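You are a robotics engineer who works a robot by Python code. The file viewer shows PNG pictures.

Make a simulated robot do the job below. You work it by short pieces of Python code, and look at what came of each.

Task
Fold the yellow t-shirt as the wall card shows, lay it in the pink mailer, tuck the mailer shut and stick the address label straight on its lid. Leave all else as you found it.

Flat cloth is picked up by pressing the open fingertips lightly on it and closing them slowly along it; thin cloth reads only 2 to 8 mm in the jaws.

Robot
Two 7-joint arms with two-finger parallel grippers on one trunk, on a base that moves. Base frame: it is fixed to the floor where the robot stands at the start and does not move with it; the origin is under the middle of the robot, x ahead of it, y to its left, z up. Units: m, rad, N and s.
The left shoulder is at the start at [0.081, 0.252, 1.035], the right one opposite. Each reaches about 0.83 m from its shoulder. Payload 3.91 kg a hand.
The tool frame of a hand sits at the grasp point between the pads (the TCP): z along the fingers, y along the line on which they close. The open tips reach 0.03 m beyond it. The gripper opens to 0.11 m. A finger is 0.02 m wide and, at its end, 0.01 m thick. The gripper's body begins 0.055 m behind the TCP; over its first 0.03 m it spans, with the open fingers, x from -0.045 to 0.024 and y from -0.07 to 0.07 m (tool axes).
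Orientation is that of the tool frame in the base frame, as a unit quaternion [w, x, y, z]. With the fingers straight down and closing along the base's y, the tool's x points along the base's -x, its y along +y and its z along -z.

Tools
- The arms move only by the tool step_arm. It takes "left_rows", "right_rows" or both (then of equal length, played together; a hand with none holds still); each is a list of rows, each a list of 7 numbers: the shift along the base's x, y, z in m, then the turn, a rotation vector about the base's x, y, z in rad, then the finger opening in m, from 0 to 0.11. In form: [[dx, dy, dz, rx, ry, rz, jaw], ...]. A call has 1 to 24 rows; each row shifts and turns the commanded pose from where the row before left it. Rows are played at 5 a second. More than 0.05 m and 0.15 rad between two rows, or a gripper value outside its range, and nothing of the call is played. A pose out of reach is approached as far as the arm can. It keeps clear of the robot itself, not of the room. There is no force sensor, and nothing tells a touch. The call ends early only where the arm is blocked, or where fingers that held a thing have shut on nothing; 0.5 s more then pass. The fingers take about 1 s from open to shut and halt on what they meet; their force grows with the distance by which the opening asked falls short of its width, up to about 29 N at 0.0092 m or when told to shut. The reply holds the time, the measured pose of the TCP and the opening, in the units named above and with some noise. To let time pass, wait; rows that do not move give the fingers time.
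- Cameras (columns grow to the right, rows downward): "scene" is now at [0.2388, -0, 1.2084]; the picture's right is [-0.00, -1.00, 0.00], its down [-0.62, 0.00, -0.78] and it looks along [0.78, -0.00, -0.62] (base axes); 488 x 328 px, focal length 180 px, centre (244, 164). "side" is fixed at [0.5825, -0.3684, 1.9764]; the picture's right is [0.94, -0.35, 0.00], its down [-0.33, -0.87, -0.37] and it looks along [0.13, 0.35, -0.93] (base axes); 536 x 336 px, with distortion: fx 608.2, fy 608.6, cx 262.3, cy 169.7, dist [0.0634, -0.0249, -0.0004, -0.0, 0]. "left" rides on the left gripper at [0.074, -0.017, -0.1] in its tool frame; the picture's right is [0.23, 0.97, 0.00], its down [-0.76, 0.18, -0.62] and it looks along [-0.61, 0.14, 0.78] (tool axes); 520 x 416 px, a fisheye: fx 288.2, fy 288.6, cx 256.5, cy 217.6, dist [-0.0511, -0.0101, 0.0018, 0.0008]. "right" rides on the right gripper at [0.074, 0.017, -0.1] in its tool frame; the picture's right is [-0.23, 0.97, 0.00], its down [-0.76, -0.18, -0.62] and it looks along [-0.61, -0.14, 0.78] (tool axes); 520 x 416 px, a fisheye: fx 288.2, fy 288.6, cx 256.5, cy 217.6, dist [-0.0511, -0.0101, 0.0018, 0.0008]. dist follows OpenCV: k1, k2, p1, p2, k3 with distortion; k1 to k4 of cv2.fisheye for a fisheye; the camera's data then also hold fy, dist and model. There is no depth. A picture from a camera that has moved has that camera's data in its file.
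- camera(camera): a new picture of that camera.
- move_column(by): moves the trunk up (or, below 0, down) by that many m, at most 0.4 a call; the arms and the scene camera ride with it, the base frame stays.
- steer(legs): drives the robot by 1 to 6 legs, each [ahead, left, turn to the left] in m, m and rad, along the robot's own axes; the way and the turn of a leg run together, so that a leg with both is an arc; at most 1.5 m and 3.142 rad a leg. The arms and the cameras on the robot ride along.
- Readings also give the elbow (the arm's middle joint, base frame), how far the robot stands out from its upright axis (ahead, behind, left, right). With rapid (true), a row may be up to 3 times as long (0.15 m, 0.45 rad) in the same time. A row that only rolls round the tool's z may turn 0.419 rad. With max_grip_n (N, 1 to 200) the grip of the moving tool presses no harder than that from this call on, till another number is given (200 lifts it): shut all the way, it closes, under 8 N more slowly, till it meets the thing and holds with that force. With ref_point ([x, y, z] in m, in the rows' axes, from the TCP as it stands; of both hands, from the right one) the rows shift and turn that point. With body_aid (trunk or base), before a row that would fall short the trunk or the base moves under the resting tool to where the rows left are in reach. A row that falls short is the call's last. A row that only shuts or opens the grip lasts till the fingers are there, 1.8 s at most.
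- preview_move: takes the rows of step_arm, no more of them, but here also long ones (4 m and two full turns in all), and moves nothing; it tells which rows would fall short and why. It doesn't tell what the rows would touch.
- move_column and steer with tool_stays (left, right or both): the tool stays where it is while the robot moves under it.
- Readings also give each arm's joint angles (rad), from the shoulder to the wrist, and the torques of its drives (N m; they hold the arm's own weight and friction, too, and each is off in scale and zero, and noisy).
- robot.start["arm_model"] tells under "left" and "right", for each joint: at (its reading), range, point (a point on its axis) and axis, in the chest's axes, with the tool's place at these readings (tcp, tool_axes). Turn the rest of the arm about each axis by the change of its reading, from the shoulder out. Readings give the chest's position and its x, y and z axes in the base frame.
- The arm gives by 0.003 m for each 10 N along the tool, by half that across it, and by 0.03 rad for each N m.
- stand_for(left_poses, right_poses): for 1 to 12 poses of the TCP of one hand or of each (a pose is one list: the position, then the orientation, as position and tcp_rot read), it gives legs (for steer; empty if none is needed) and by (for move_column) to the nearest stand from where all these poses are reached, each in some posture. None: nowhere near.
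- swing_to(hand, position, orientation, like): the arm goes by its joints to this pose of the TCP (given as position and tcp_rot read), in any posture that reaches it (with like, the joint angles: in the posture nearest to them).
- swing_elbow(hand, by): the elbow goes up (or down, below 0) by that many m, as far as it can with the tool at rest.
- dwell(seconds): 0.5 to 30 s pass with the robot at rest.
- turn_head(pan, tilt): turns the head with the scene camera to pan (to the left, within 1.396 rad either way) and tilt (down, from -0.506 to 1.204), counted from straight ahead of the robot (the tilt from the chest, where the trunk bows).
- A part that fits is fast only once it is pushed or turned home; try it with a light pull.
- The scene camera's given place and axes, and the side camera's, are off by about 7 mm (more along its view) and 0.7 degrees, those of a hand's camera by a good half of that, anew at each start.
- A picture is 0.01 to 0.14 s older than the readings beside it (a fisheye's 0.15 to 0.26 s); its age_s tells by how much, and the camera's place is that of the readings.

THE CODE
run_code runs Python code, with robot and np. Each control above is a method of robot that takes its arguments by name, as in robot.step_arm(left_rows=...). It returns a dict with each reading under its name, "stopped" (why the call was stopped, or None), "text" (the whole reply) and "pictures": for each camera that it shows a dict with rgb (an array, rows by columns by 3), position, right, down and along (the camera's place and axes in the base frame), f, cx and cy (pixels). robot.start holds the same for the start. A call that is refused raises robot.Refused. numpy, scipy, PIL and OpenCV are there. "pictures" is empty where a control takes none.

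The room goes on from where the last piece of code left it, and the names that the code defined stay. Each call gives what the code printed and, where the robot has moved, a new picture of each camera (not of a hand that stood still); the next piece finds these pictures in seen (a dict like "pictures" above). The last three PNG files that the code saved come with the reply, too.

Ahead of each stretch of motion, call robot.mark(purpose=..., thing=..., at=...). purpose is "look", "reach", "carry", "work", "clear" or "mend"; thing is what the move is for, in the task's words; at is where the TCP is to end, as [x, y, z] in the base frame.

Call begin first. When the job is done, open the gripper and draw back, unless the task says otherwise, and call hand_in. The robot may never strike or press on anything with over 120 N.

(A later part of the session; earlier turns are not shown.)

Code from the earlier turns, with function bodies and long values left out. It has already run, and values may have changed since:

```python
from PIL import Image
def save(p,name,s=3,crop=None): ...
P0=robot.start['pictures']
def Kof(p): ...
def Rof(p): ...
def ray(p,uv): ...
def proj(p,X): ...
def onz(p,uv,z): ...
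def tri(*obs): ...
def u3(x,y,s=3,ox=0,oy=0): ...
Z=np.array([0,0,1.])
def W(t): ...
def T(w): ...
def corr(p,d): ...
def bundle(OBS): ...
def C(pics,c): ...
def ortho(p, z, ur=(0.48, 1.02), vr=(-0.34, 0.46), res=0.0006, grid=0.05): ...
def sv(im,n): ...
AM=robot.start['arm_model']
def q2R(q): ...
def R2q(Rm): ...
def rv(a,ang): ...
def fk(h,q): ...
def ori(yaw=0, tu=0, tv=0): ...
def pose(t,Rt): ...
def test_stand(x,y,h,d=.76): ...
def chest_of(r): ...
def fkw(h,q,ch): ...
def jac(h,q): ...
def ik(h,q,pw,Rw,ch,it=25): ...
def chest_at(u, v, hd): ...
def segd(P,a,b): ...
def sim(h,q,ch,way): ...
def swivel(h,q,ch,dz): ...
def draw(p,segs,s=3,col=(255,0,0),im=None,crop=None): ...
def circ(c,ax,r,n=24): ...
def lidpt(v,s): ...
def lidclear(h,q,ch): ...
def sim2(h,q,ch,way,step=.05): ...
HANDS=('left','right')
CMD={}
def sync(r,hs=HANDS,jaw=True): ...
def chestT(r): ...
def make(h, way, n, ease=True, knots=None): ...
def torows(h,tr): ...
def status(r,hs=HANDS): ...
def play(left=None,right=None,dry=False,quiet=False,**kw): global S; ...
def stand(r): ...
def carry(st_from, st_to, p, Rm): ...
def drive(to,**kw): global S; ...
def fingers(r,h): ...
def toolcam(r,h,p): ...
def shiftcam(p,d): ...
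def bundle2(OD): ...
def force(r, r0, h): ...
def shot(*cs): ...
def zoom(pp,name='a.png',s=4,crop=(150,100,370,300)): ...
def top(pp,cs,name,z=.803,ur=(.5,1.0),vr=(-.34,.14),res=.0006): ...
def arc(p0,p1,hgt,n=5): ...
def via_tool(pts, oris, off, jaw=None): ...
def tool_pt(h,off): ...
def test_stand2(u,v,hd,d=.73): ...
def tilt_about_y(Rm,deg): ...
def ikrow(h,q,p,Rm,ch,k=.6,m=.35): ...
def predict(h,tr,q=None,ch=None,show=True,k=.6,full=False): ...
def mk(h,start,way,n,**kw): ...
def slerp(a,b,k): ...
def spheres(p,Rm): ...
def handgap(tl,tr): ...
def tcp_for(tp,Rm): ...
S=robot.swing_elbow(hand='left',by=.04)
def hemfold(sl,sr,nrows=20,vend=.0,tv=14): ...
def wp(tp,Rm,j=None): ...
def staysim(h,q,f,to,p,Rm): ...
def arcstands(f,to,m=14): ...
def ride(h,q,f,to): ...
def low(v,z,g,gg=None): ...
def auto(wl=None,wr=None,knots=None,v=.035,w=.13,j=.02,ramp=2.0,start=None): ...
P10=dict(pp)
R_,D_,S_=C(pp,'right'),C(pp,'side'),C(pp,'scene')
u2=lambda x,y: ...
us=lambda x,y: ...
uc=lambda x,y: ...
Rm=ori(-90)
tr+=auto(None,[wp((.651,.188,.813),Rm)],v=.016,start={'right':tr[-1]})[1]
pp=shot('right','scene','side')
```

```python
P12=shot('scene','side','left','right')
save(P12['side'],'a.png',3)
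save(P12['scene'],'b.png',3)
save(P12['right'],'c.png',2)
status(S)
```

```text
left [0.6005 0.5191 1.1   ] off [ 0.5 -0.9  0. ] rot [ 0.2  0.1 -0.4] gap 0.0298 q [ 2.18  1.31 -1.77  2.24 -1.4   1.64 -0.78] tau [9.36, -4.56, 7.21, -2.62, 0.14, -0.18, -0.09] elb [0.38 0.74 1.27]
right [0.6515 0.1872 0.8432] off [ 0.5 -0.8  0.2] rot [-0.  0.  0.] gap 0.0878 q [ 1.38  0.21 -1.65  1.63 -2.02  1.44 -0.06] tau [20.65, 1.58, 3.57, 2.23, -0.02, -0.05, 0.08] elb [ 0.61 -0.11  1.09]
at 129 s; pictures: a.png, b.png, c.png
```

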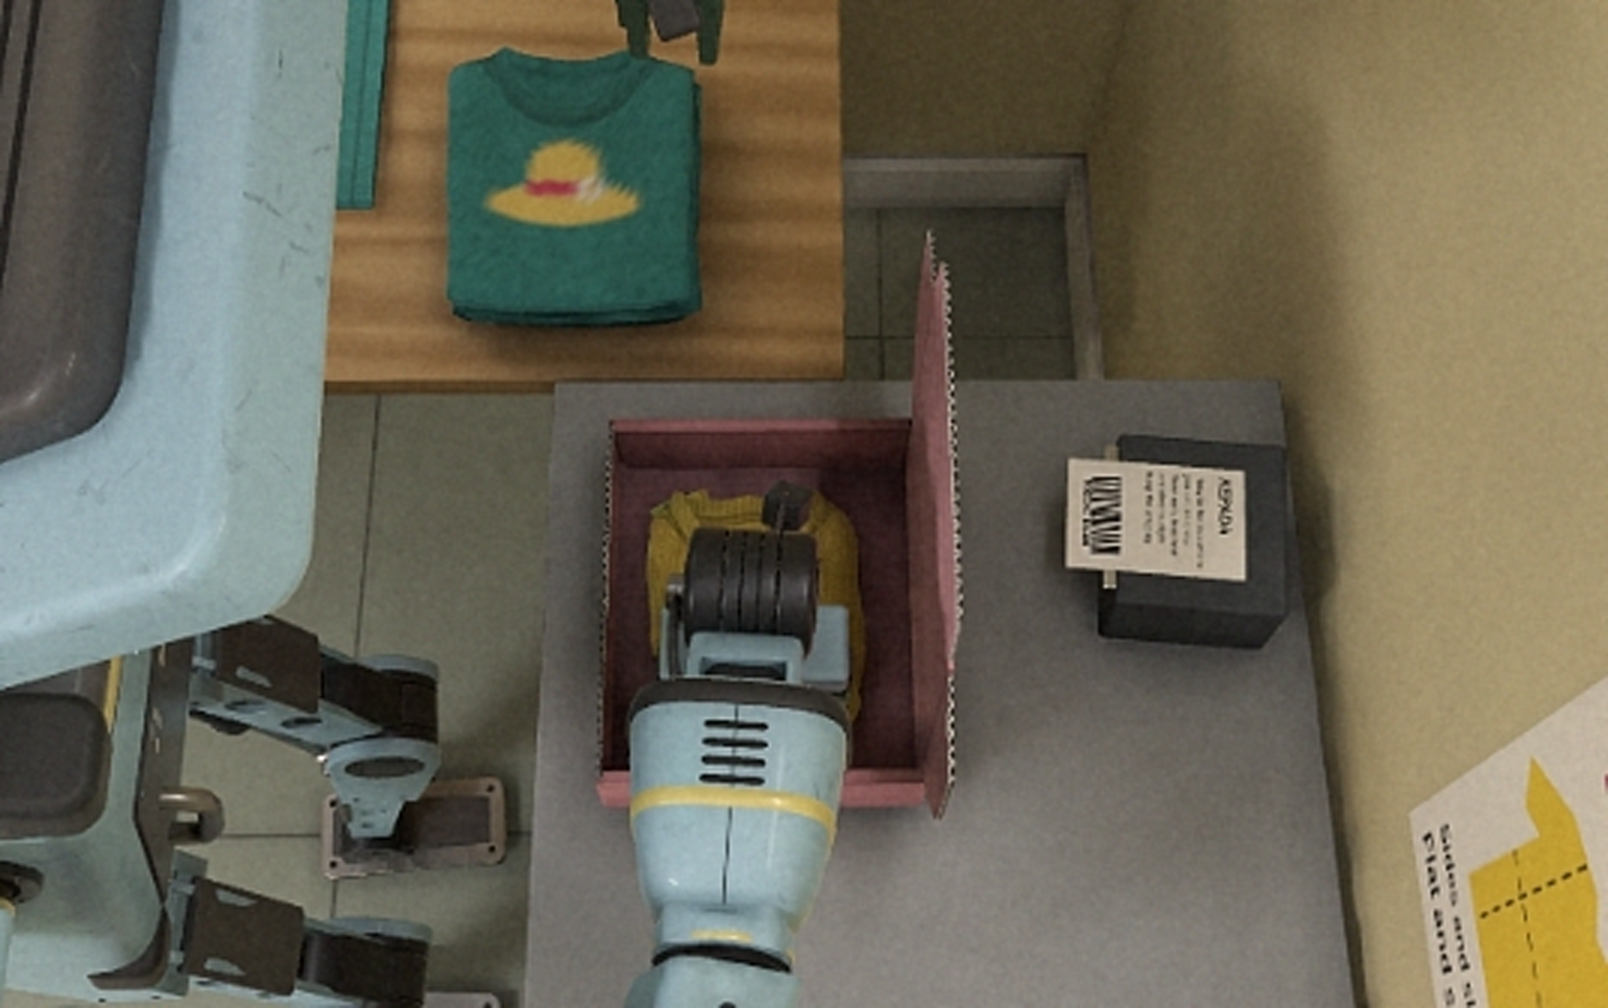

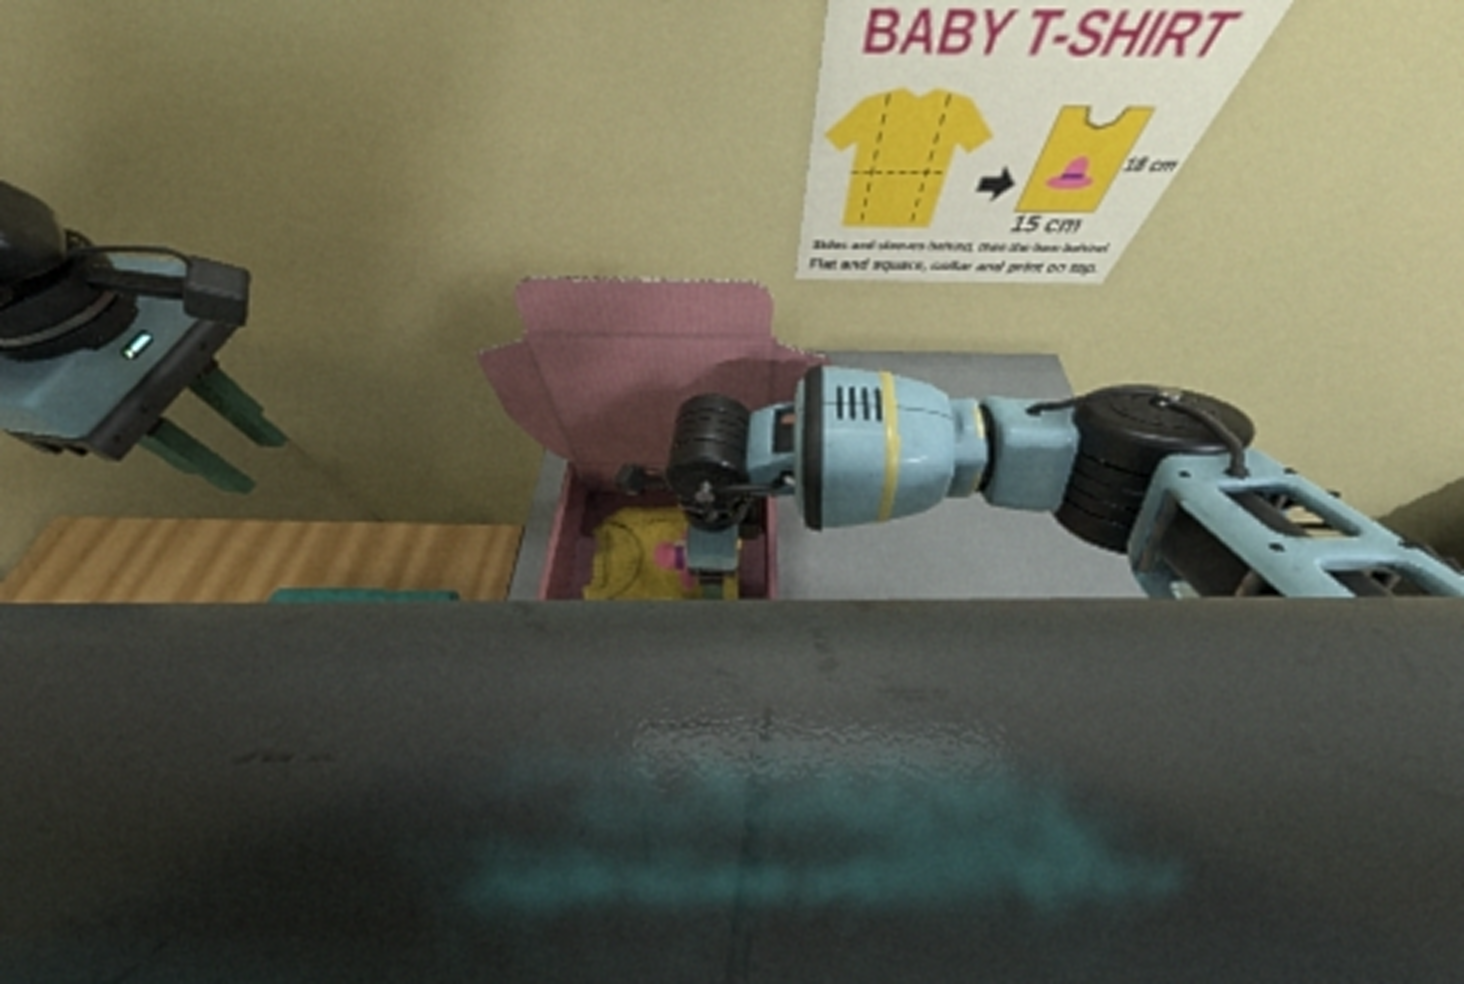

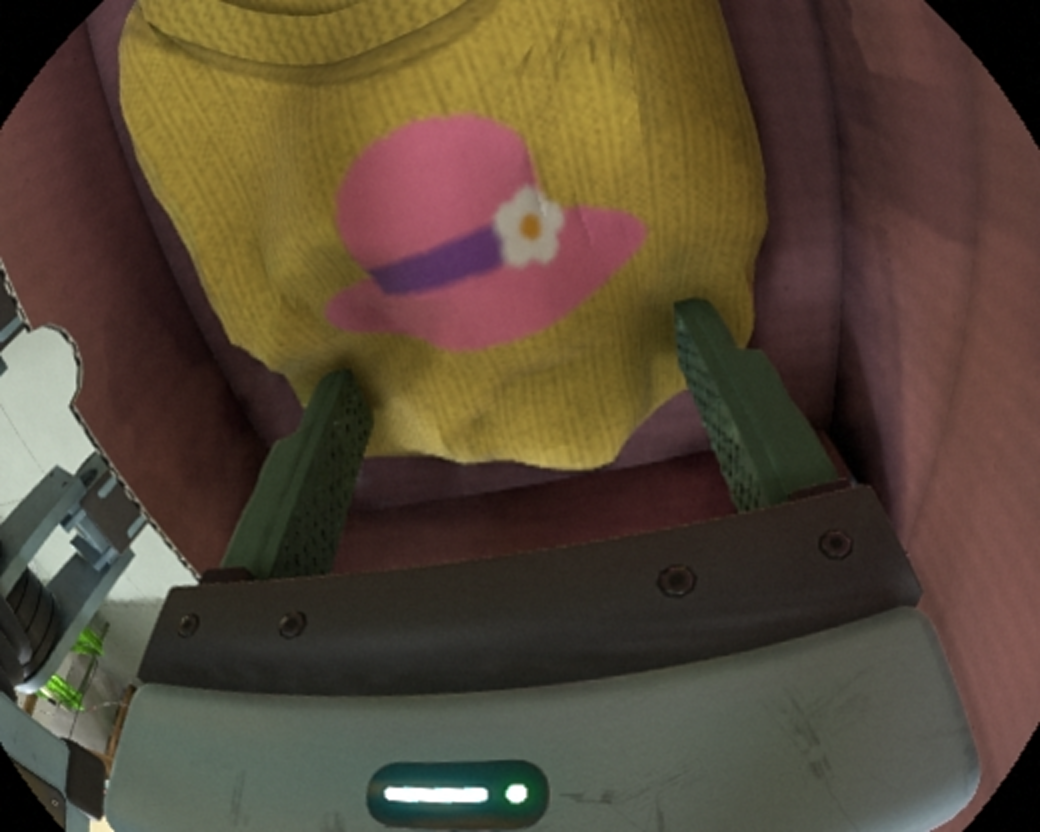

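```python
save(P12['left'],'a.png',2)
save(P10['scene'],'b.png',10,(150,80,300,210))
save(P0['scene'],'c.png',8,(180,45,330,170))
```

```text
at 129 s; pictures: a.png, b.png, c.png
```

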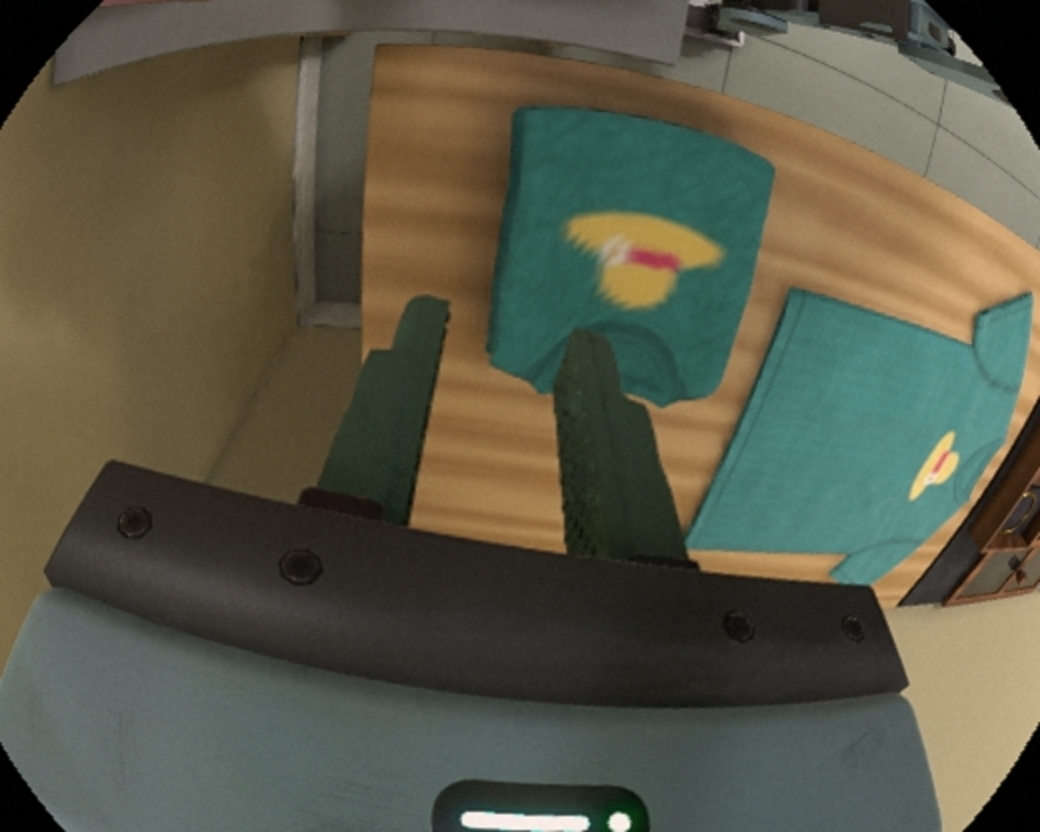

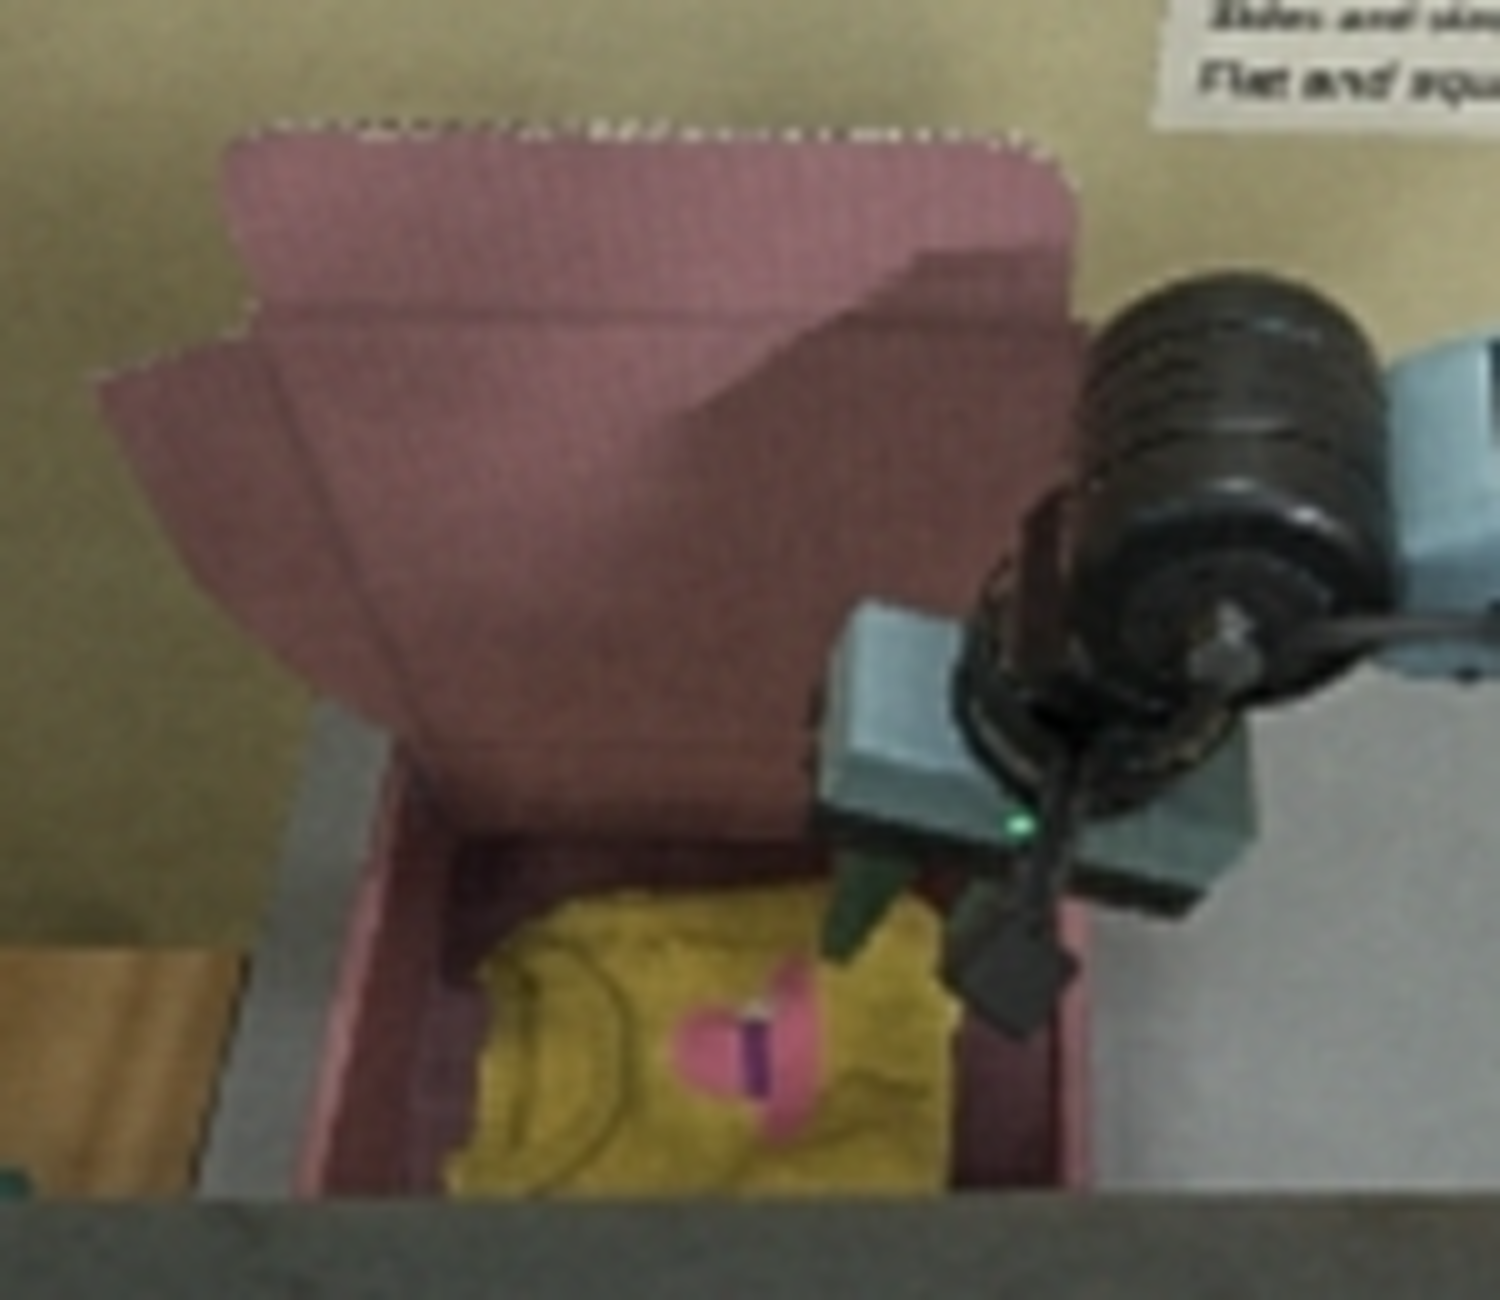

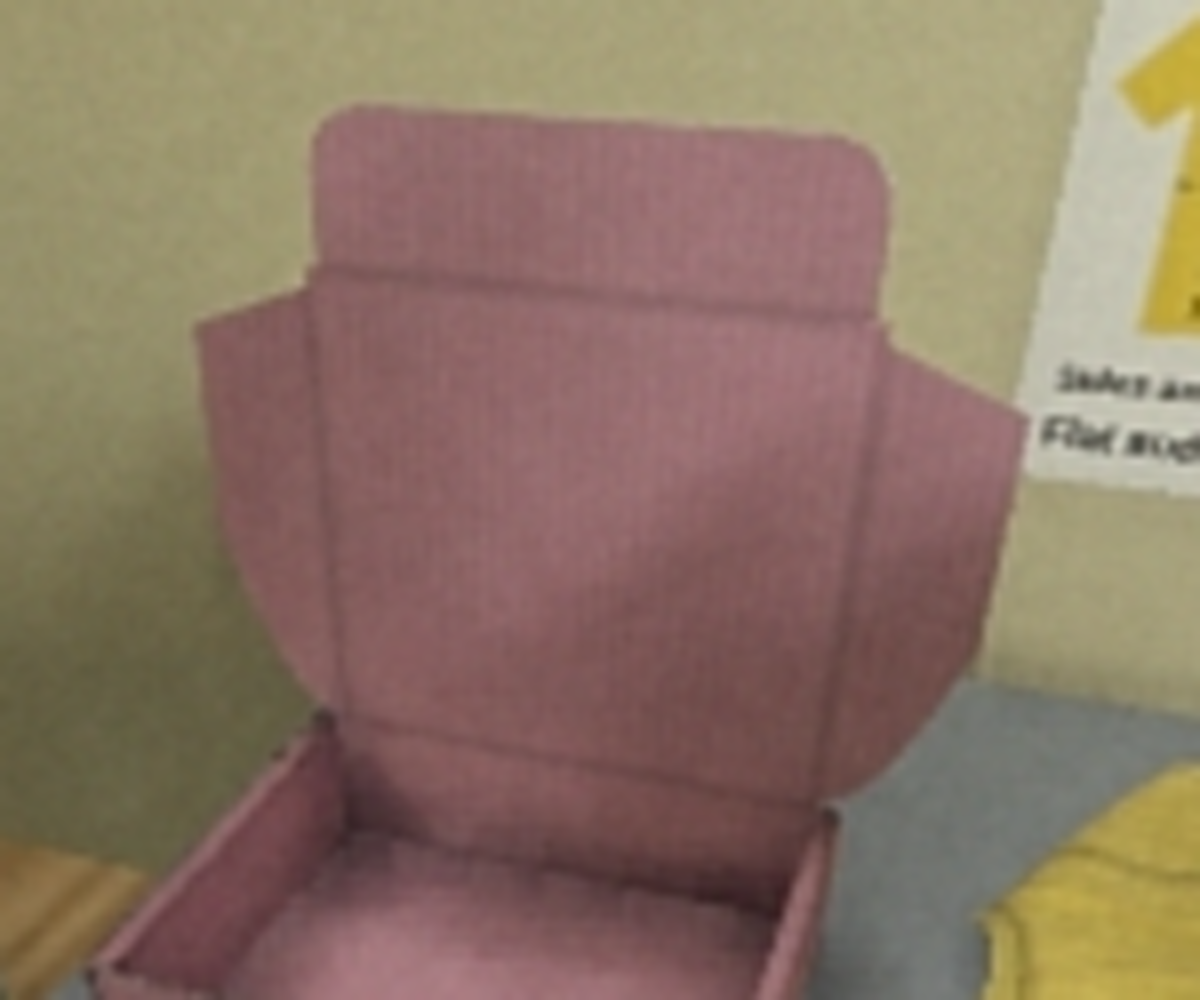

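```python
c0=C(P0,'scene'); c10=C(P10,'scene'); sd=C(P0,'side'); c12=C(P12,'scene')
a=lambda x,y:u3(x,y,8,180,45); b=lambda x,y:u3(x,y,10,150,80); s_=lambda x,y:u3(x,y,6,270,60)
X,e=tri((c0,a(195,328)),(c10,b(92,383)),(sd,s_(238,100))); print('Ltip',T(X).round(4),e)
X,e=tri((c0,a(1030,415)),(sd,s_(283,1205))); print('Rtip',T(X).round(4),e)
X,e=tri((c0,a(312,270)),(c10,b(255,312))); print('Lcr',T(X).round(4),e)
X,e=tri((c0,a(884,322)),(c10,b(1085,326))); print('Rcr',T(X).round(4),e)
print(T(sd['position']),T(c0['position']),T(c10['position']))
save(P12['side'],'a.png',8,(280,60,345,180))
save(P0['side'],'b.png',8,(280,180,345,290))
```

```text
Ltip [0.7523 0.4181 1.0339] [array([ 0.1, -0.1]), array([-0.3,  0.1]), array([0.1, 0.3])]
Rtip [0.7568 0.0864 1.0361] [array([0.3, 0.1]), array([ 0. , -0.6])]
Lcr [0.7538 0.3629 1.0602] [array([0., 0.]), array([0., 0.])]
Rcr [0.7531 0.1412 1.063 ] [array([ 0.2, -0. ]), array([-0.2,  0.1])]
[ 0.6747 -0.1395  1.9774] [0.2177 0.0771 1.2068] [0.385  0.166  1.3941]
at 129 s; pictures: a.png, b.png
```

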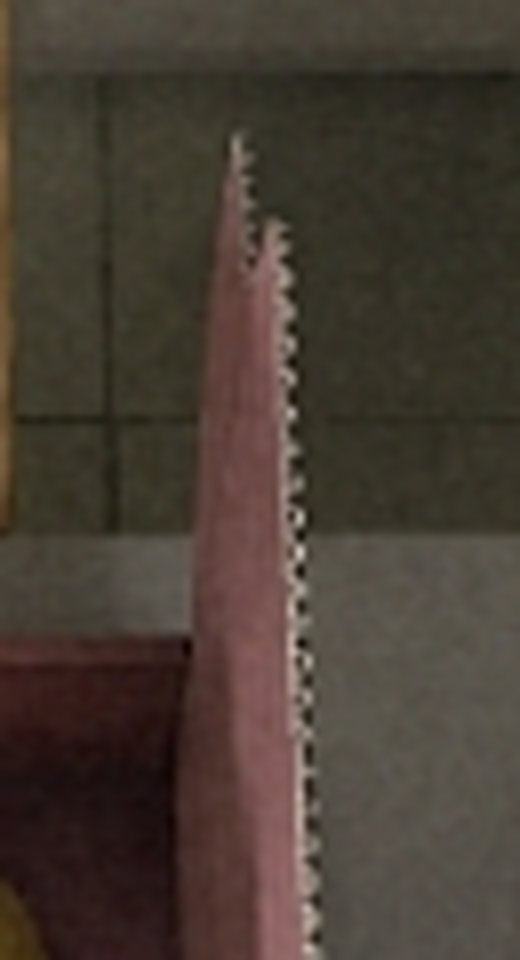

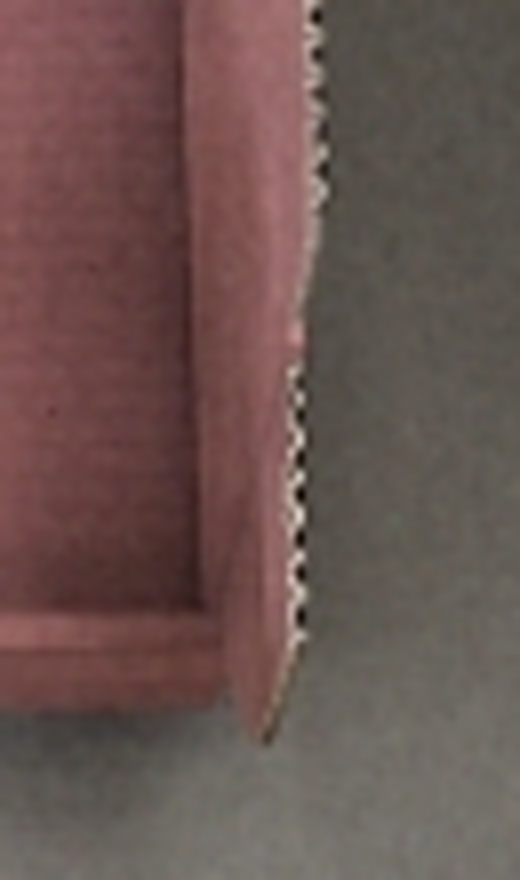

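```python
BX=dict(u=.7525,v=.2515,z=.864,yaw=.6,a=.111,Lp=.1975,t=.057,d=.055,th=90.5,fl=0,fr=0,ft=0,wo=.1215,wi=.1135,D=.201)
def bframe(B): return np.array([B['u'],B['v'],B['z']]),rv(Z,np.radians(B['yaw']))
def lidax(B):
    o,Rb=bframe(B); th=np.radians(B['th'])
    e=Rb@np.array([-np.cos(th),0,np.sin(th)])   # along the panel, hinge -> front crease
    n=Rb@np.array([-np.sin(th),0,-np.cos(th)])  # inner normal
    return o,e,Rb[:,1],n
def dustpt(B,side,s,dd,ang=None):
    o,e,y,n=lidax(B); sg=1 if side=='left' else -1; f=np.radians(B['fl' if sg>0 else 'fr'] if ang is None else ang)
    return o+e*s+y*sg*B['a']+dd*(y*sg*np.cos(f)+n*np.sin(f))
def tuckpt(B,yy,dd,ang=None):
    o,e,y,n=lidax(B); f=np.radians(B['ft'] if ang is None else ang)
    return o+e*B['Lp']+y*yy+dd*(e*np.cos(f)+n*np.sin(f))
DUST=[(.006,0),(.022,.02),(.05,.04),(.08,.055),(.171,.055),(.191,0)]
def boxsegs(B):
    o,e,y,n=lidax(B); _,Rb=bframe(B); a=B['a']; sg=[]
    sg.append([o+y*a,o+y*a+e*B['Lp'],o-y*a+e*B['Lp'],o-y*a,o+y*a])
    for sd_ in('left','right'): sg.append([dustpt(B,sd_,s,d*B['d']/.055) for s,d in DUST])
    t=B['t']; aa=a-.002
    sg.append([tuckpt(B,yy,dd) for yy,dd in[(aa,0),(aa,t-.015),(aa-.005,t-.005),(aa-.015,t),(-aa+.015,t),(-aa+.005,t-.005),(-aa,t-.015),(-aa,0)]])
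    for w in(B['wo'],B['wi']):
        sg.append([o+Rb@np.array(x) for x in[(0,w,0),(-B['D'],w,0),(-B['D'],-w,0),(0,-w,0)]])
    return [[W(p) for p in s] for s in sg]
def showbox(pp,c,B,name,s,crop=None,extra=()):
    im=draw(C(pp,c),boxsegs(B),s,col=(0,255,255),crop=crop)
    if len(extra): im=draw(C(pp,c),extra,s,col=(255,0,0),im=im,crop=crop)
    Image.fromarray(im).save(name)
showbox(P0,'scene',BX,'a.png',8,(180,45,330,190))
showbox(P10,'scene',BX,'b.png',8,(150,80,300,210))
showbox(P0,'side',BX,'c.png',6,(180,60,345,290))
```

```text
at 129 s; pictures: a.png, b.png, c.png
```

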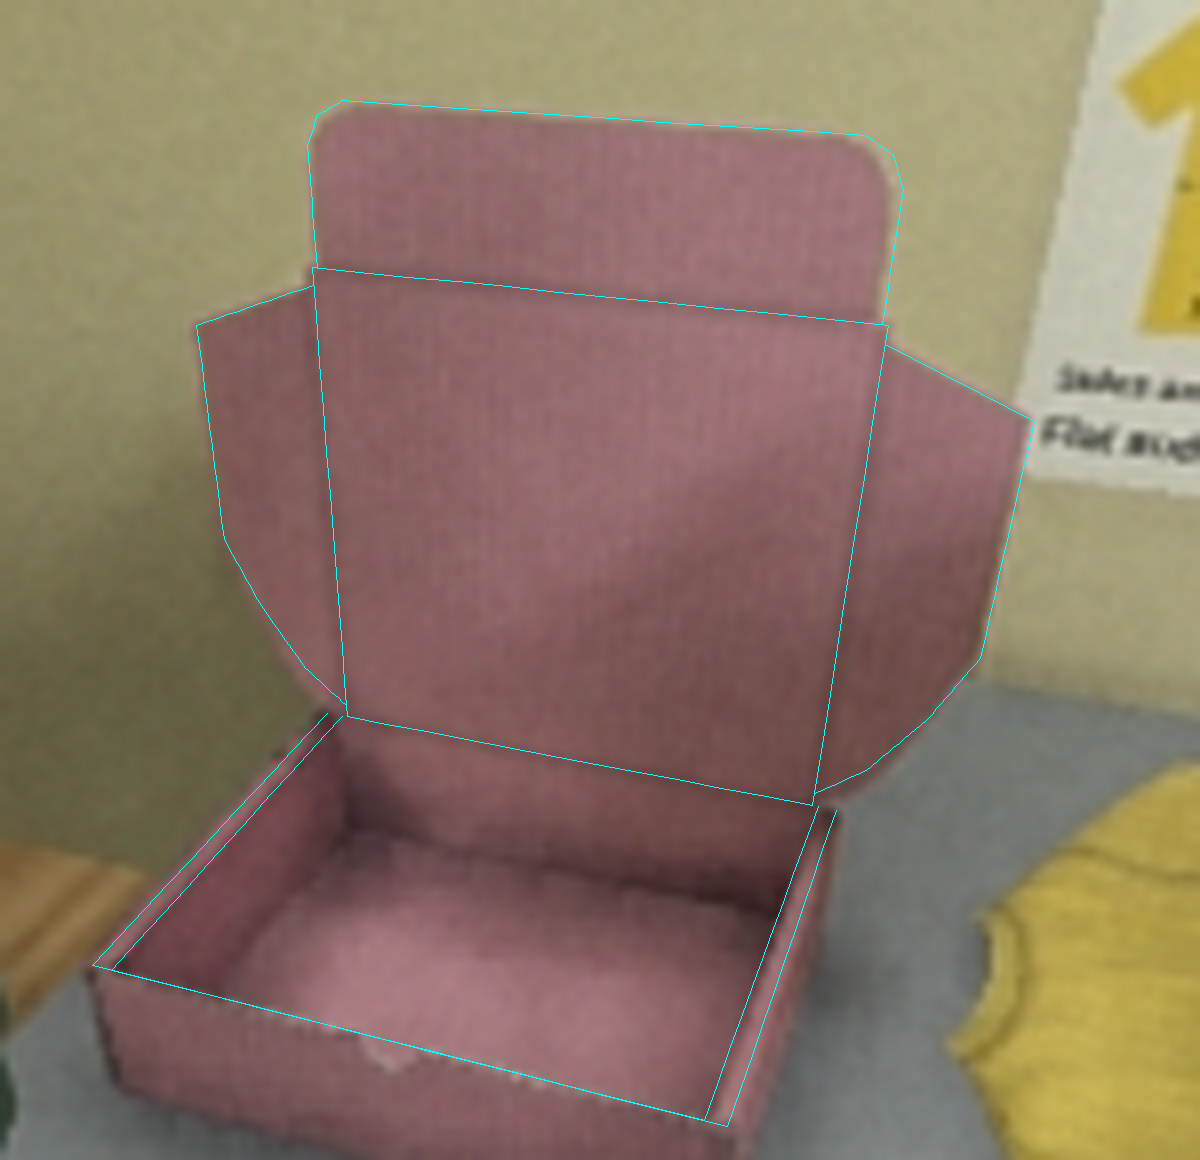

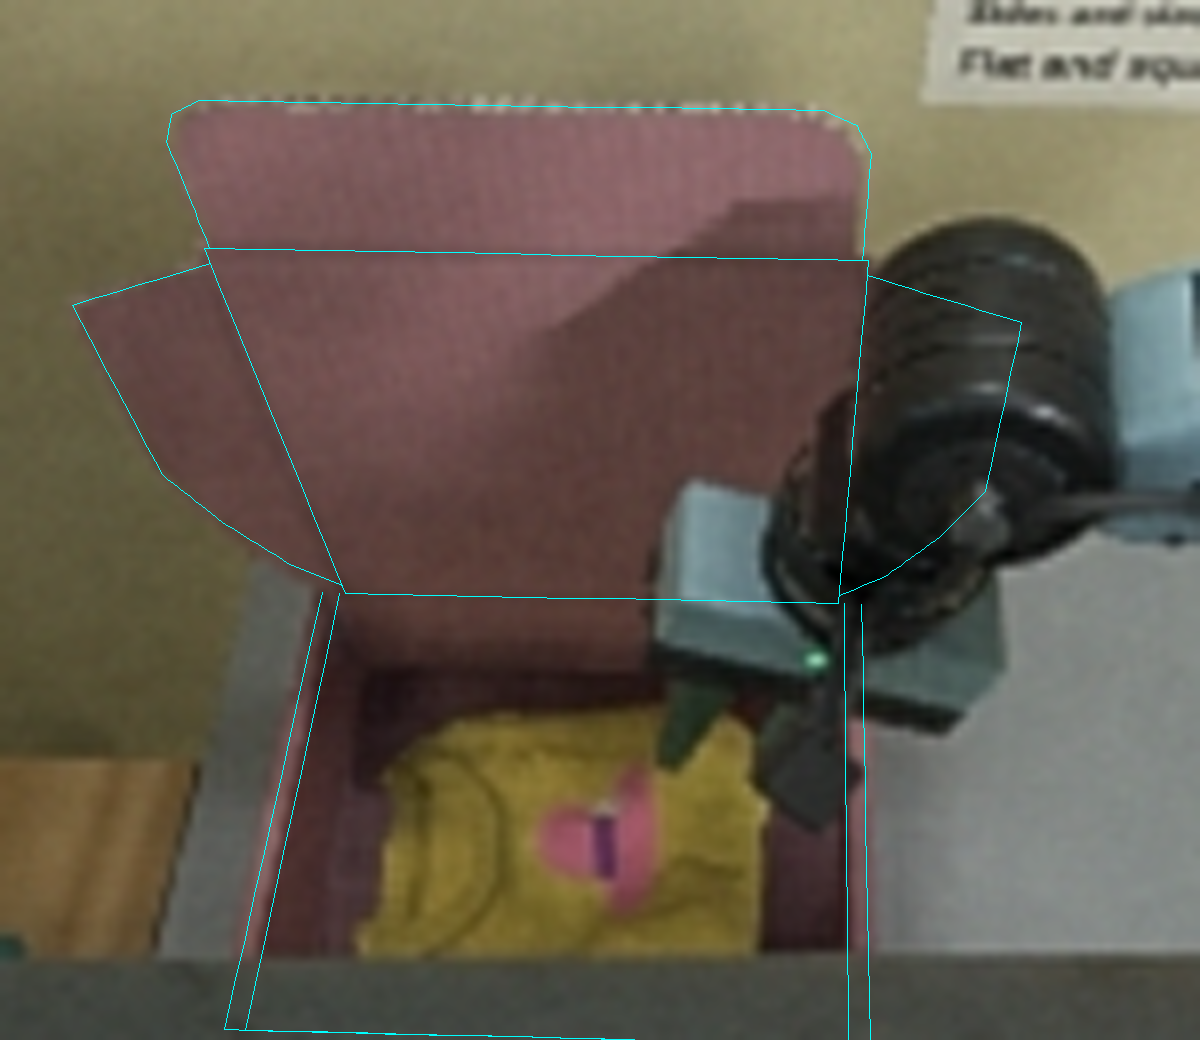

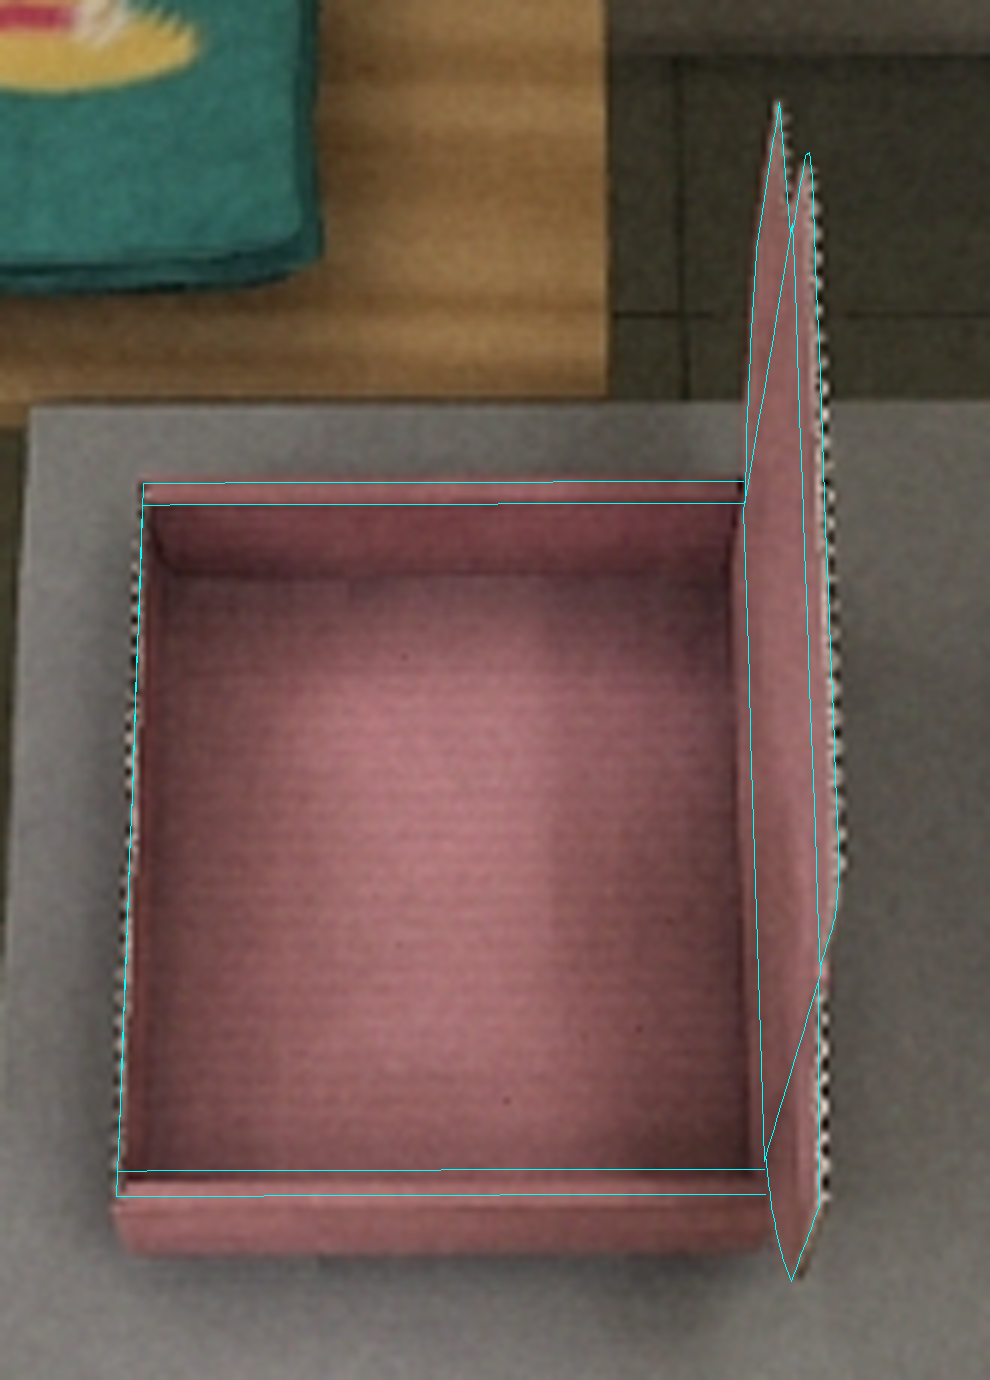

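```python
BX.update(wo=.1245,wi=.1155,t=.056,D=.202,v=.251)
for h in HANDS:
    print(h,np.round(AM[h]['range'],2).tolist())
    p,Rm,pts=fkw(h,S[h+'_joint angles'],chestT(S)); print(pts.round(3),p.round(3), np.linalg.norm(pts[5]-p), np.linalg.norm(pts[3]-pts[1]),np.linalg.norm(pts[5]-pts[3]))
print(S['text'])
print(chestT(robot.start) if 'left_position' in robot.start else robot.start.keys())
```

```text
left [[-1.15, 2.97], [-0.4, 2.57], [-2.57, 2.57], [0.03, 2.51], [-2.86, 2.86], [-2.01, 2.01], [-3.0, 3.0]]
[[0.29  0.349 1.231]
 [0.288 0.419 1.231]
 [0.308 0.517 1.24 ]
 [0.385 0.737 1.266]
 [0.469 0.68  1.277]
 [0.601 0.518 1.29 ]
 [0.601 0.518 1.235]] [0.6   0.518 1.1  ] 0.189991911680239 0.33416242587313594 0.3086235772359229
right [[-1.15, 2.97], [-0.4, 2.57], [-2.57, 2.57], [0.03, 2.51], [-2.86, 2.86], [-2.01, 2.01], [-3.0, 3.0]]
[[ 0.303 -0.015  1.231]
 [ 0.306 -0.084  1.231]
 [ 0.395 -0.102  1.19 ]
 [ 0.606 -0.113  1.088]
 [ 0.639 -0.019  1.062]
 [ 0.651  0.187  1.033]
 [ 0.651  0.187  0.978]] [0.652 0.187 0.843] 0.18993635123238736 0.33417703503252844 0.3086798805020117
time_s: 121.0
left_position: [0.7453, 0.2732, 1.1]
left_tcp_rot: [0.001, -0.529, 0.849, 0.002]
left_finger_gap: 0.0298
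left_joint angles: [2.18, 1.312, -1.768, 2.241, -1.405, 1.637, -0.777]
left_joint torques: [9.36, -4.56, 7.21, -2.62, 0.14, -0.18, -0.09]
left_elbow: [0.6208, 0.554, 1.266]
right_position: [0.6756, -0.0553, 0.8432]
right_tcp_rot: [0.0, 0.823, 0.569, 0.0]
right_finger_gap: 0.0878
right_joint angles: [1.379, 0.208, -1.653, 1.634, -2.016, 1.435, -0.061]
right_joint torques: [20.65, 1.58, 3.57, 2.23, -0.02, -0.05, 0.08]
right_elbow: [0.527, -0.3199, 1.088]
right joints allow a turn about the tool's z of: [3.665, -2.967]
trunk travel left (down, up): [-0.485, 0.029]
robot x, y, heading: [0.3101, 0.06, -0.325]
stands out: [0.44, 0.28, 0.64, 0.35]
chest position: [0.3185, 0.0578, 1.2363]
chest axes: [[0.9183, -0.3101, -0.246], [0.3199, 0.9475, 0.0], [0.233, -0.0787, 0.9693]]
head pan, tilt: [0.0, 1.002]
(array([0.0608, 0.023 , 1.0461]), array([[ 0.777 , -0.3536,  0.5207],
       [ 0.2937,  0.9354,  0.1968],
       [-0.5567,  0.    ,  0.8307]]))
at 129 s; pictures: none, as the robot has not moved
```

```python
def Bw(B=None,**k):
    b=dict(BX if B is None else B); b.update(k); return b
def dustgrip(B,h,s=.187,d=.038,jaw=.001,ang=None):
    o,e,y,n=lidax(B); p=dustpt(B,h,s,d,ang); fd=dustpt(B,h,s,1,ang)-dustpt(B,h,s,0,ang)
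    z=-e; x=-fd; return (p,np.array([x,np.cross(z,x),z]).T,jaw)
def tuckgrip(B,h,yy=.122,d=.036,jaw=.001,ang=None,cam=1):
    o,e,y,n=lidax(B); sg=1 if h=='left' else -1; p=tuckpt(B,sg*yy,d,ang); fd=tuckpt(B,0,1,ang)-tuckpt(B,0,0,ang)
    z=-sg*y; x=cam*fd; return (p,np.array([x,np.cross(z,x),z]).T,jaw)
def dense(h,poses,st=None):
    # poses -> row-spaced trajectory
    st={h:st if st is not None else CMD[h]}
    tl,tr=auto(poses if h=='left' else None,poses if h=='right' else None,start=st)
    return tl if h=='left' else tr
def body_dist(h,q,stand_,ch=None):
    # forward distance of wrist / elbow from the base axis, lateral too
    ch=chest_at(*stand_) if ch is None else ch
    p,Rm,pts=fkw(h,q,ch); Rb=rv(Z,np.radians(stand_[2])); o=np.array([stand_[0],stand_[1],0])
    return ((pts[[3,5]]-o)@Rb).round(2).tolist()
def sim_close(st,verbose=True):
    ch=chest_at(*st); out={}
    for h in HANDS:
        sg=1 if h=='left' else -1
        pre=dustgrip(BX,h,s=.24,jaw=.03)
        w0=[((.651,.188,.93),ori(-90),.05),((.66,.10,1.08),ori(-90),.03),pre] if h=='right' else [pre]
        segs=[w0+[dustgrip(BX,h)],[dustgrip(BX,h,ang=a) for a in np.linspace(0,92,9)[1:]],[dustgrip(Bw(th=t),h,ang=92) for t in np.linspace(90.5,24,8)[1:]]]
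        q=np.array(S[h+'_joint angles']); cur=CMD[h]
        q,e=staysim(h,q,stand(S),st,cur[0],cur[1])
        for sgm in segs:
            tr=dense(h,sgm,cur); Q,cl,em,mg=predict(h,tr,q,ch,show=False,k=1,full=True); q=Q[-1]; cur=tr[-1]
            if verbose: print('  ',h,'err %.4f mg %.2f'%(em,mg),q.round(2),body_dist(h,q,st))
        out[h]=(q,cur)
    return out
for st in [(.2687,.166,2.2),(.20,.2,0),(.17,.25,0),(.13,.25,0)]:
    print(st); sim_close(st)
```

```text
(0.2687, 0.166, 2.2)
   left err 0.0000 mg 0.30 [ 2.01  0.71 -1.8   1.7  -1.44  1.45 -0.64] [[0.29, 0.45, 1.28], [0.49, 0.22, 1.24]]
   left err 0.0001 mg 0.56 [ 2.07  0.68 -1.86  1.85 -1.41  1.4   1.13] [[0.3, 0.44, 1.29], [0.46, 0.18, 1.24]]
   left err 0.1054 mg 0.00 [ 1.8  -0.04 -2.57  2.49 -2.86  2.01  3.  ] [[0.36, 0.22, 1.2], [0.13, 0.12, 1.03]]
   right err 0.0000 mg 0.28 [ 1.79  0.41 -1.51  1.6  -1.58  1.63 -0.35] [[0.34, -0.36, 1.23], [0.49, -0.08, 1.24]]
   right err 0.0001 mg 0.38 [ 1.79  0.34 -1.51  1.69 -1.58  1.63  1.41] [[0.35, -0.33, 1.22], [0.45, -0.04, 1.24]]
   right err 0.0024 mg 0.00 [ 1.77 -0.34 -2.53  2.2  -2.58  2.01  2.93] [[0.33, -0.12, 1.19], [0.12, -0.03, 0.98]]
(0.2, 0.2, 0)
   left err 0.0000 mg 0.42 [ 1.97  0.56 -1.79  1.39 -1.41  1.46 -0.74] [[0.32, 0.4, 1.27], [0.55, 0.2, 1.24]]
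   left err 0.0001 mg 0.54 [ 2.04  0.53 -1.87  1.56 -1.37  1.4   1.02] [[0.32, 0.4, 1.29], [0.52, 0.16, 1.24]]
   left err 0.0524 mg 0.00 [ 1.87  0.08 -2.57  2.33 -2.86  1.86  2.83] [[0.36, 0.26, 1.22], [0.19, 0.11, 1.01]]
   right err 0.0001 mg 0.29 [ 1.8   0.32 -1.51  1.26 -1.6   1.63 -0.64] [[0.35, -0.33, 1.23], [0.56, -0.1, 1.24]]
   right err 0.0001 mg 0.37 [ 1.79  0.29 -1.49  1.4  -1.6   1.64  1.13] [[0.35, -0.32, 1.22], [0.52, -0.06, 1.24]]
   right err 0.0001 mg 0.03 [ 1.81 -0.1  -2.53  2.16 -2.83  1.85  2.72] [[0.36, -0.2, 1.2], [0.19, -0.06, 0.98]]
(0.17, 0.25, 0)
   left err 0.0000 mg 0.45 [ 1.95  0.37 -1.78  1.17 -1.39  1.48 -0.78] [[0.35, 0.35, 1.27], [0.58, 0.15, 1.24]]
   left err 0.0001 mg 0.53 [ 2.02  0.35 -1.86  1.34 -1.33  1.41  0.99] [[0.35, 0.34, 1.29], [0.55, 0.11, 1.24]]
   left err 0.0170 mg 0.00 [ 1.87  0.02 -2.57  2.19 -2.86  1.77  2.75] [[0.36, 0.24, 1.22], [0.22, 0.09, 0.99]]
   right err 0.0001 mg 0.29 [ 1.8   0.37 -1.51  1.15 -1.6   1.62 -0.8 ] [[0.35, -0.34, 1.23], [0.59, -0.15, 1.24]]
   right err 0.0001 mg 0.37 [ 1.79  0.37 -1.49  1.33 -1.61  1.64  0.99] [[0.35, -0.34, 1.22], [0.55, -0.11, 1.24]]
   right err 0.0229 mg 0.00 [ 1.88  0.02 -2.57  2.2  -2.86  1.75  2.75] [[0.36, -0.24, 1.23], [0.22, -0.09, 0.99]]
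(0.13, 0.25, 0)
   left err 0.0001 mg 0.42 [ 1.92  0.24 -1.77  0.87 -1.38  1.5  -0.95] [[0.36, 0.3, 1.26], [0.62, 0.15, 1.24]]
   left err 0.0001 mg 0.50 [ 1.98  0.26 -1.85  1.1  -1.32  1.44  0.85] [[0.35, 0.31, 1.28], [0.59, 0.11, 1.24]]
   left err 0.0160 mg 0.00 [ 1.91  0.05 -2.57  2.1  -2.86  1.63  2.71] [[0.36, 0.25, 1.24], [0.26, 0.09, 0.99]]
   right err 0.0001 mg 0.29 [ 1.81  0.23 -1.5   0.84 -1.62  1.62 -0.97] [[0.36, -0.3, 1.23], [0.63, -0.15, 1.24]]
   right err 0.0001 mg 0.37 [ 1.79  0.27 -1.48  1.08 -1.63  1.64  0.84] [[0.36, -0.31, 1.22], [0.59, -0.11, 1.24]]
   right err 0.0210 mg 0.00 [ 1.92  0.05 -2.57  2.11 -2.86  1.61  2.71] [[0.36, -0.25, 1.24], [0.26, -0.09, 0.99]]
at 129 s; pictures: none, as the robot has not moved
```

```python
def lidpts(B,step=.008):
    o,e,y,n=lidax(B); P=[]
    for s in np.arange(0,B['Lp'],step):
        for yy in np.linspace(-B['a'],B['a'],28): P.append(o+e*s+y*yy)
    for dd in np.linspace(0,B['t'],8):
        w=B['a']-.004-(0 if dd<.04 else .018-np.sqrt(max(0,.018**2-(dd-.038)**2)))
        for yy in np.linspace(-w,w,40): P.append(tuckpt(B,yy,dd))
    Pd={}
    ss=[.003,.012,.045,.08,.171,.191]; ds=[0,.018,.04,.055,.055,0]
    for h in HANDS:
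        Pd[h]=np.array([dustpt(B,h,s,d) for s in np.arange(.003,.191,.004) for d in np.linspace(0,np.interp(s,ss,ds),10)])
    return np.array(P),Pd
def wallpts(B):
    o,Rb=bframe(B); P=[]
    for z in(0,-.02,-.04,-.06):
        for x in np.linspace(0,-B['D'],50):
            for w in(B['wo'],B['wi'],-B['wo'],-B['wi']): P.append(o+Rb@np.array([x,w,z]))
        for w in np.linspace(-B['wo'],B['wo'],60):
            for x in(0.0015,-B['D']): P.append(o+Rb@np.array([x,w,z]))
    return np.array(P)
def boxd(L,lo,hi):
    lo=np.array(lo);hi=np.array(hi); q=np.maximum(lo-L,L-hi); return np.linalg.norm(np.maximum(q,0),axis=1)+np.minimum(q.max(1),0)
def handdist(h,pose,P):
    p,Rm,j=pose; L=(P-p)@Rm; g=j/2; cy=-.017 if h=='left' else .017
    f=[min(boxd(L,(-.01,g,.01),(.01,g+.01,.03)).min(),boxd(L,(-.011,g,-.055),(.011,g+.018,.01)).min()),
       min(boxd(L,(-.01,-g-.01,.01),(.01,-g,.03)).min(),boxd(L,(-.011,-g-.018,-.055),(.011,-g,.01)).min())]
    body=min(boxd(L,(-.045,-.07,-.085),(.024,.07,-.055)).min(),boxd(L,(-.05,-.07,-.13),(.04,.07,-.085)).min(),(np.linalg.norm(L-[0,0,-.19],axis=1)-.06).min())
    cam=min((np.linalg.norm(L-[.08,cy,-.108],axis=1)-.026).min(),(np.linalg.norm(L-[.05,cy*.7,-.135],axis=1)-.015).min())
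    return np.round([f[0],f[1],body,cam],4)
def clear(h,tr,P): return np.min([handdist(h,x,P) for x in tr],axis=0)
PL,PD=lidpts(BX); ALL=np.vstack([PL,PD['left'],PD['right']]); WP_=wallpts(BX)
preL=dustgrip(BX,'left',s=.233,jaw=.03); preR=dustgrip(BX,'right',s=.233,jaw=.03)
print(preL[0],preR[0])
wr=[((.651,.188,.895),ori(-90),.088),((.655,.165,.99),ori(-90),.06),((.685,.118,1.08),ori(-90),.04),preR]
wl=[((.6,.52,1.10),ori(85),.03),((.635,.493,1.10),ori(86),.03),((.69,.45,1.10),ori(88),.03),preL]
tl,tr=auto(wl,wr,knots=[.17,.45,.75,1])
print(len(tl))
for h,t in(('left',tl),('right',tr)):
    print(h,clear(h,t,ALL),clear(h,t,WP_)); predict(h,t,k=1)
print(handgap(tl,tr).min())
print(robot.preview_move(left_rows=torows('left',tl),right_rows=torows('right',tr))['text'])
for h in HANDS:
    print(h,[handdist(h,dustgrip(BX,h,ang=a,jaw=.003),PL).tolist() for a in(0,30,60,90,95)])
```

```text
[0.753 0.4   1.097] [0.7561 0.102  1.097 ]
12
left [0.0257 0.0252 0.0474 0.0623] [0.2036 0.204  0.288  0.3153]
left q [ 2.08  0.72 -1.76  1.69 -1.37  1.53 -0.65] err 0.0000 margin 0.27 lid 0.033 step 0.10 elbow [0.54 0.62 1.29]
right [0.0195 0.0257 0.0154 0.0533] [0.0416 0.0378 0.0488 0.1067]
right q [ 1.86  0.4  -1.46  1.59 -1.52  1.7  -0.35] err 0.0000 margin 0.29 lid 0.017 step 0.10 elbow [ 0.63 -0.17  1.25]
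0.09
every row is in reach
left [[0.027, 0.027, 0.0187, 0.0189], [0.027, 0.027, 0.0181, 0.0288], [0.027, 0.027, 0.0167, 0.0371], [0.027, 0.027, 0.014, 0.0432], [0.0252, 0.027, 0.0078, 0.0436]]
right [[0.027, 0.027, 0.0187, 0.0189], [0.027, 0.027, 0.0181, 0.0288], [0.027, 0.027, 0.0167, 0.0371], [0.027, 0.027, 0.014, 0.0432], [0.027, 0.0252, 0.0078, 0.0436]]
at 132 s; pictures: scene, side
```

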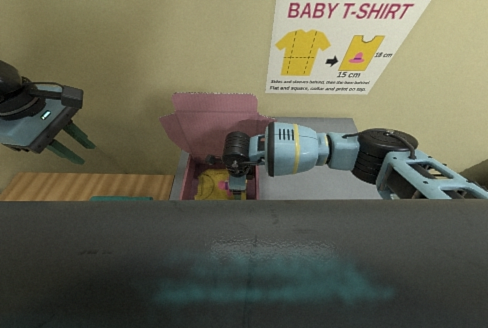

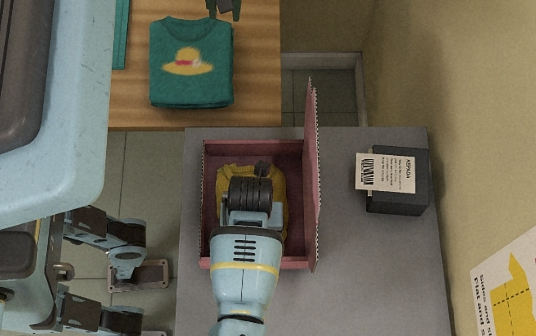

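```python
wr=[((.651,.188,.895),ori(-90),.088),((.652,.165,.99),ori(-90),.06),((.678,.116,1.085),ori(-90),.04),preR]
tl,tr=auto(wl,wr,knots=[.17,.45,.75,1],v=.032)
print(clear('right',tr,ALL),len(tr))
robot.mark(purpose='reach',thing='dust flaps of the pink mailer',at=[float(x) for x in W(dustgrip(BX,'right')[0])])
play(tl,tr)
P13=shot('scene','side','left','right')
for c,nm in(('left','a.png'),('right','b.png')):
    showbox(P13,c,BX,nm,2,extra=fingers(S,c))
showbox(P13,'side',BX,'c.png',4,(150,20,450,320))
```

```text
[0.0205 0.0257 0.0239 0.0579] 13
left [0.7531 0.3988 1.097 ] off [ 0.2 -1.2  0. ] rot [ 0.1  0.  -0.4] gap 0.0298 q [ 2.09  0.71 -1.78  1.69 -1.37  1.52 -0.65] tau [17.16, -1.32, 7.95, -2.92, 0.08, -0.28, -0.02] elb [0.54 0.62 1.3 ]
right [0.7567 0.1014 1.097 ] off [ 0.6 -0.6  0. ] rot [ 0.1  0.  -0.3] gap 0.0298 q [ 1.81  0.4  -1.4   1.59 -1.57  1.74 -0.35] tau [24.94, 3.03, 4.48, 0.22, -0.14, -0.18, 0.11] elb [ 0.63 -0.17  1.23]
at 135 s; pictures: scene, right, left, side, a.png, b.png, c.png
```

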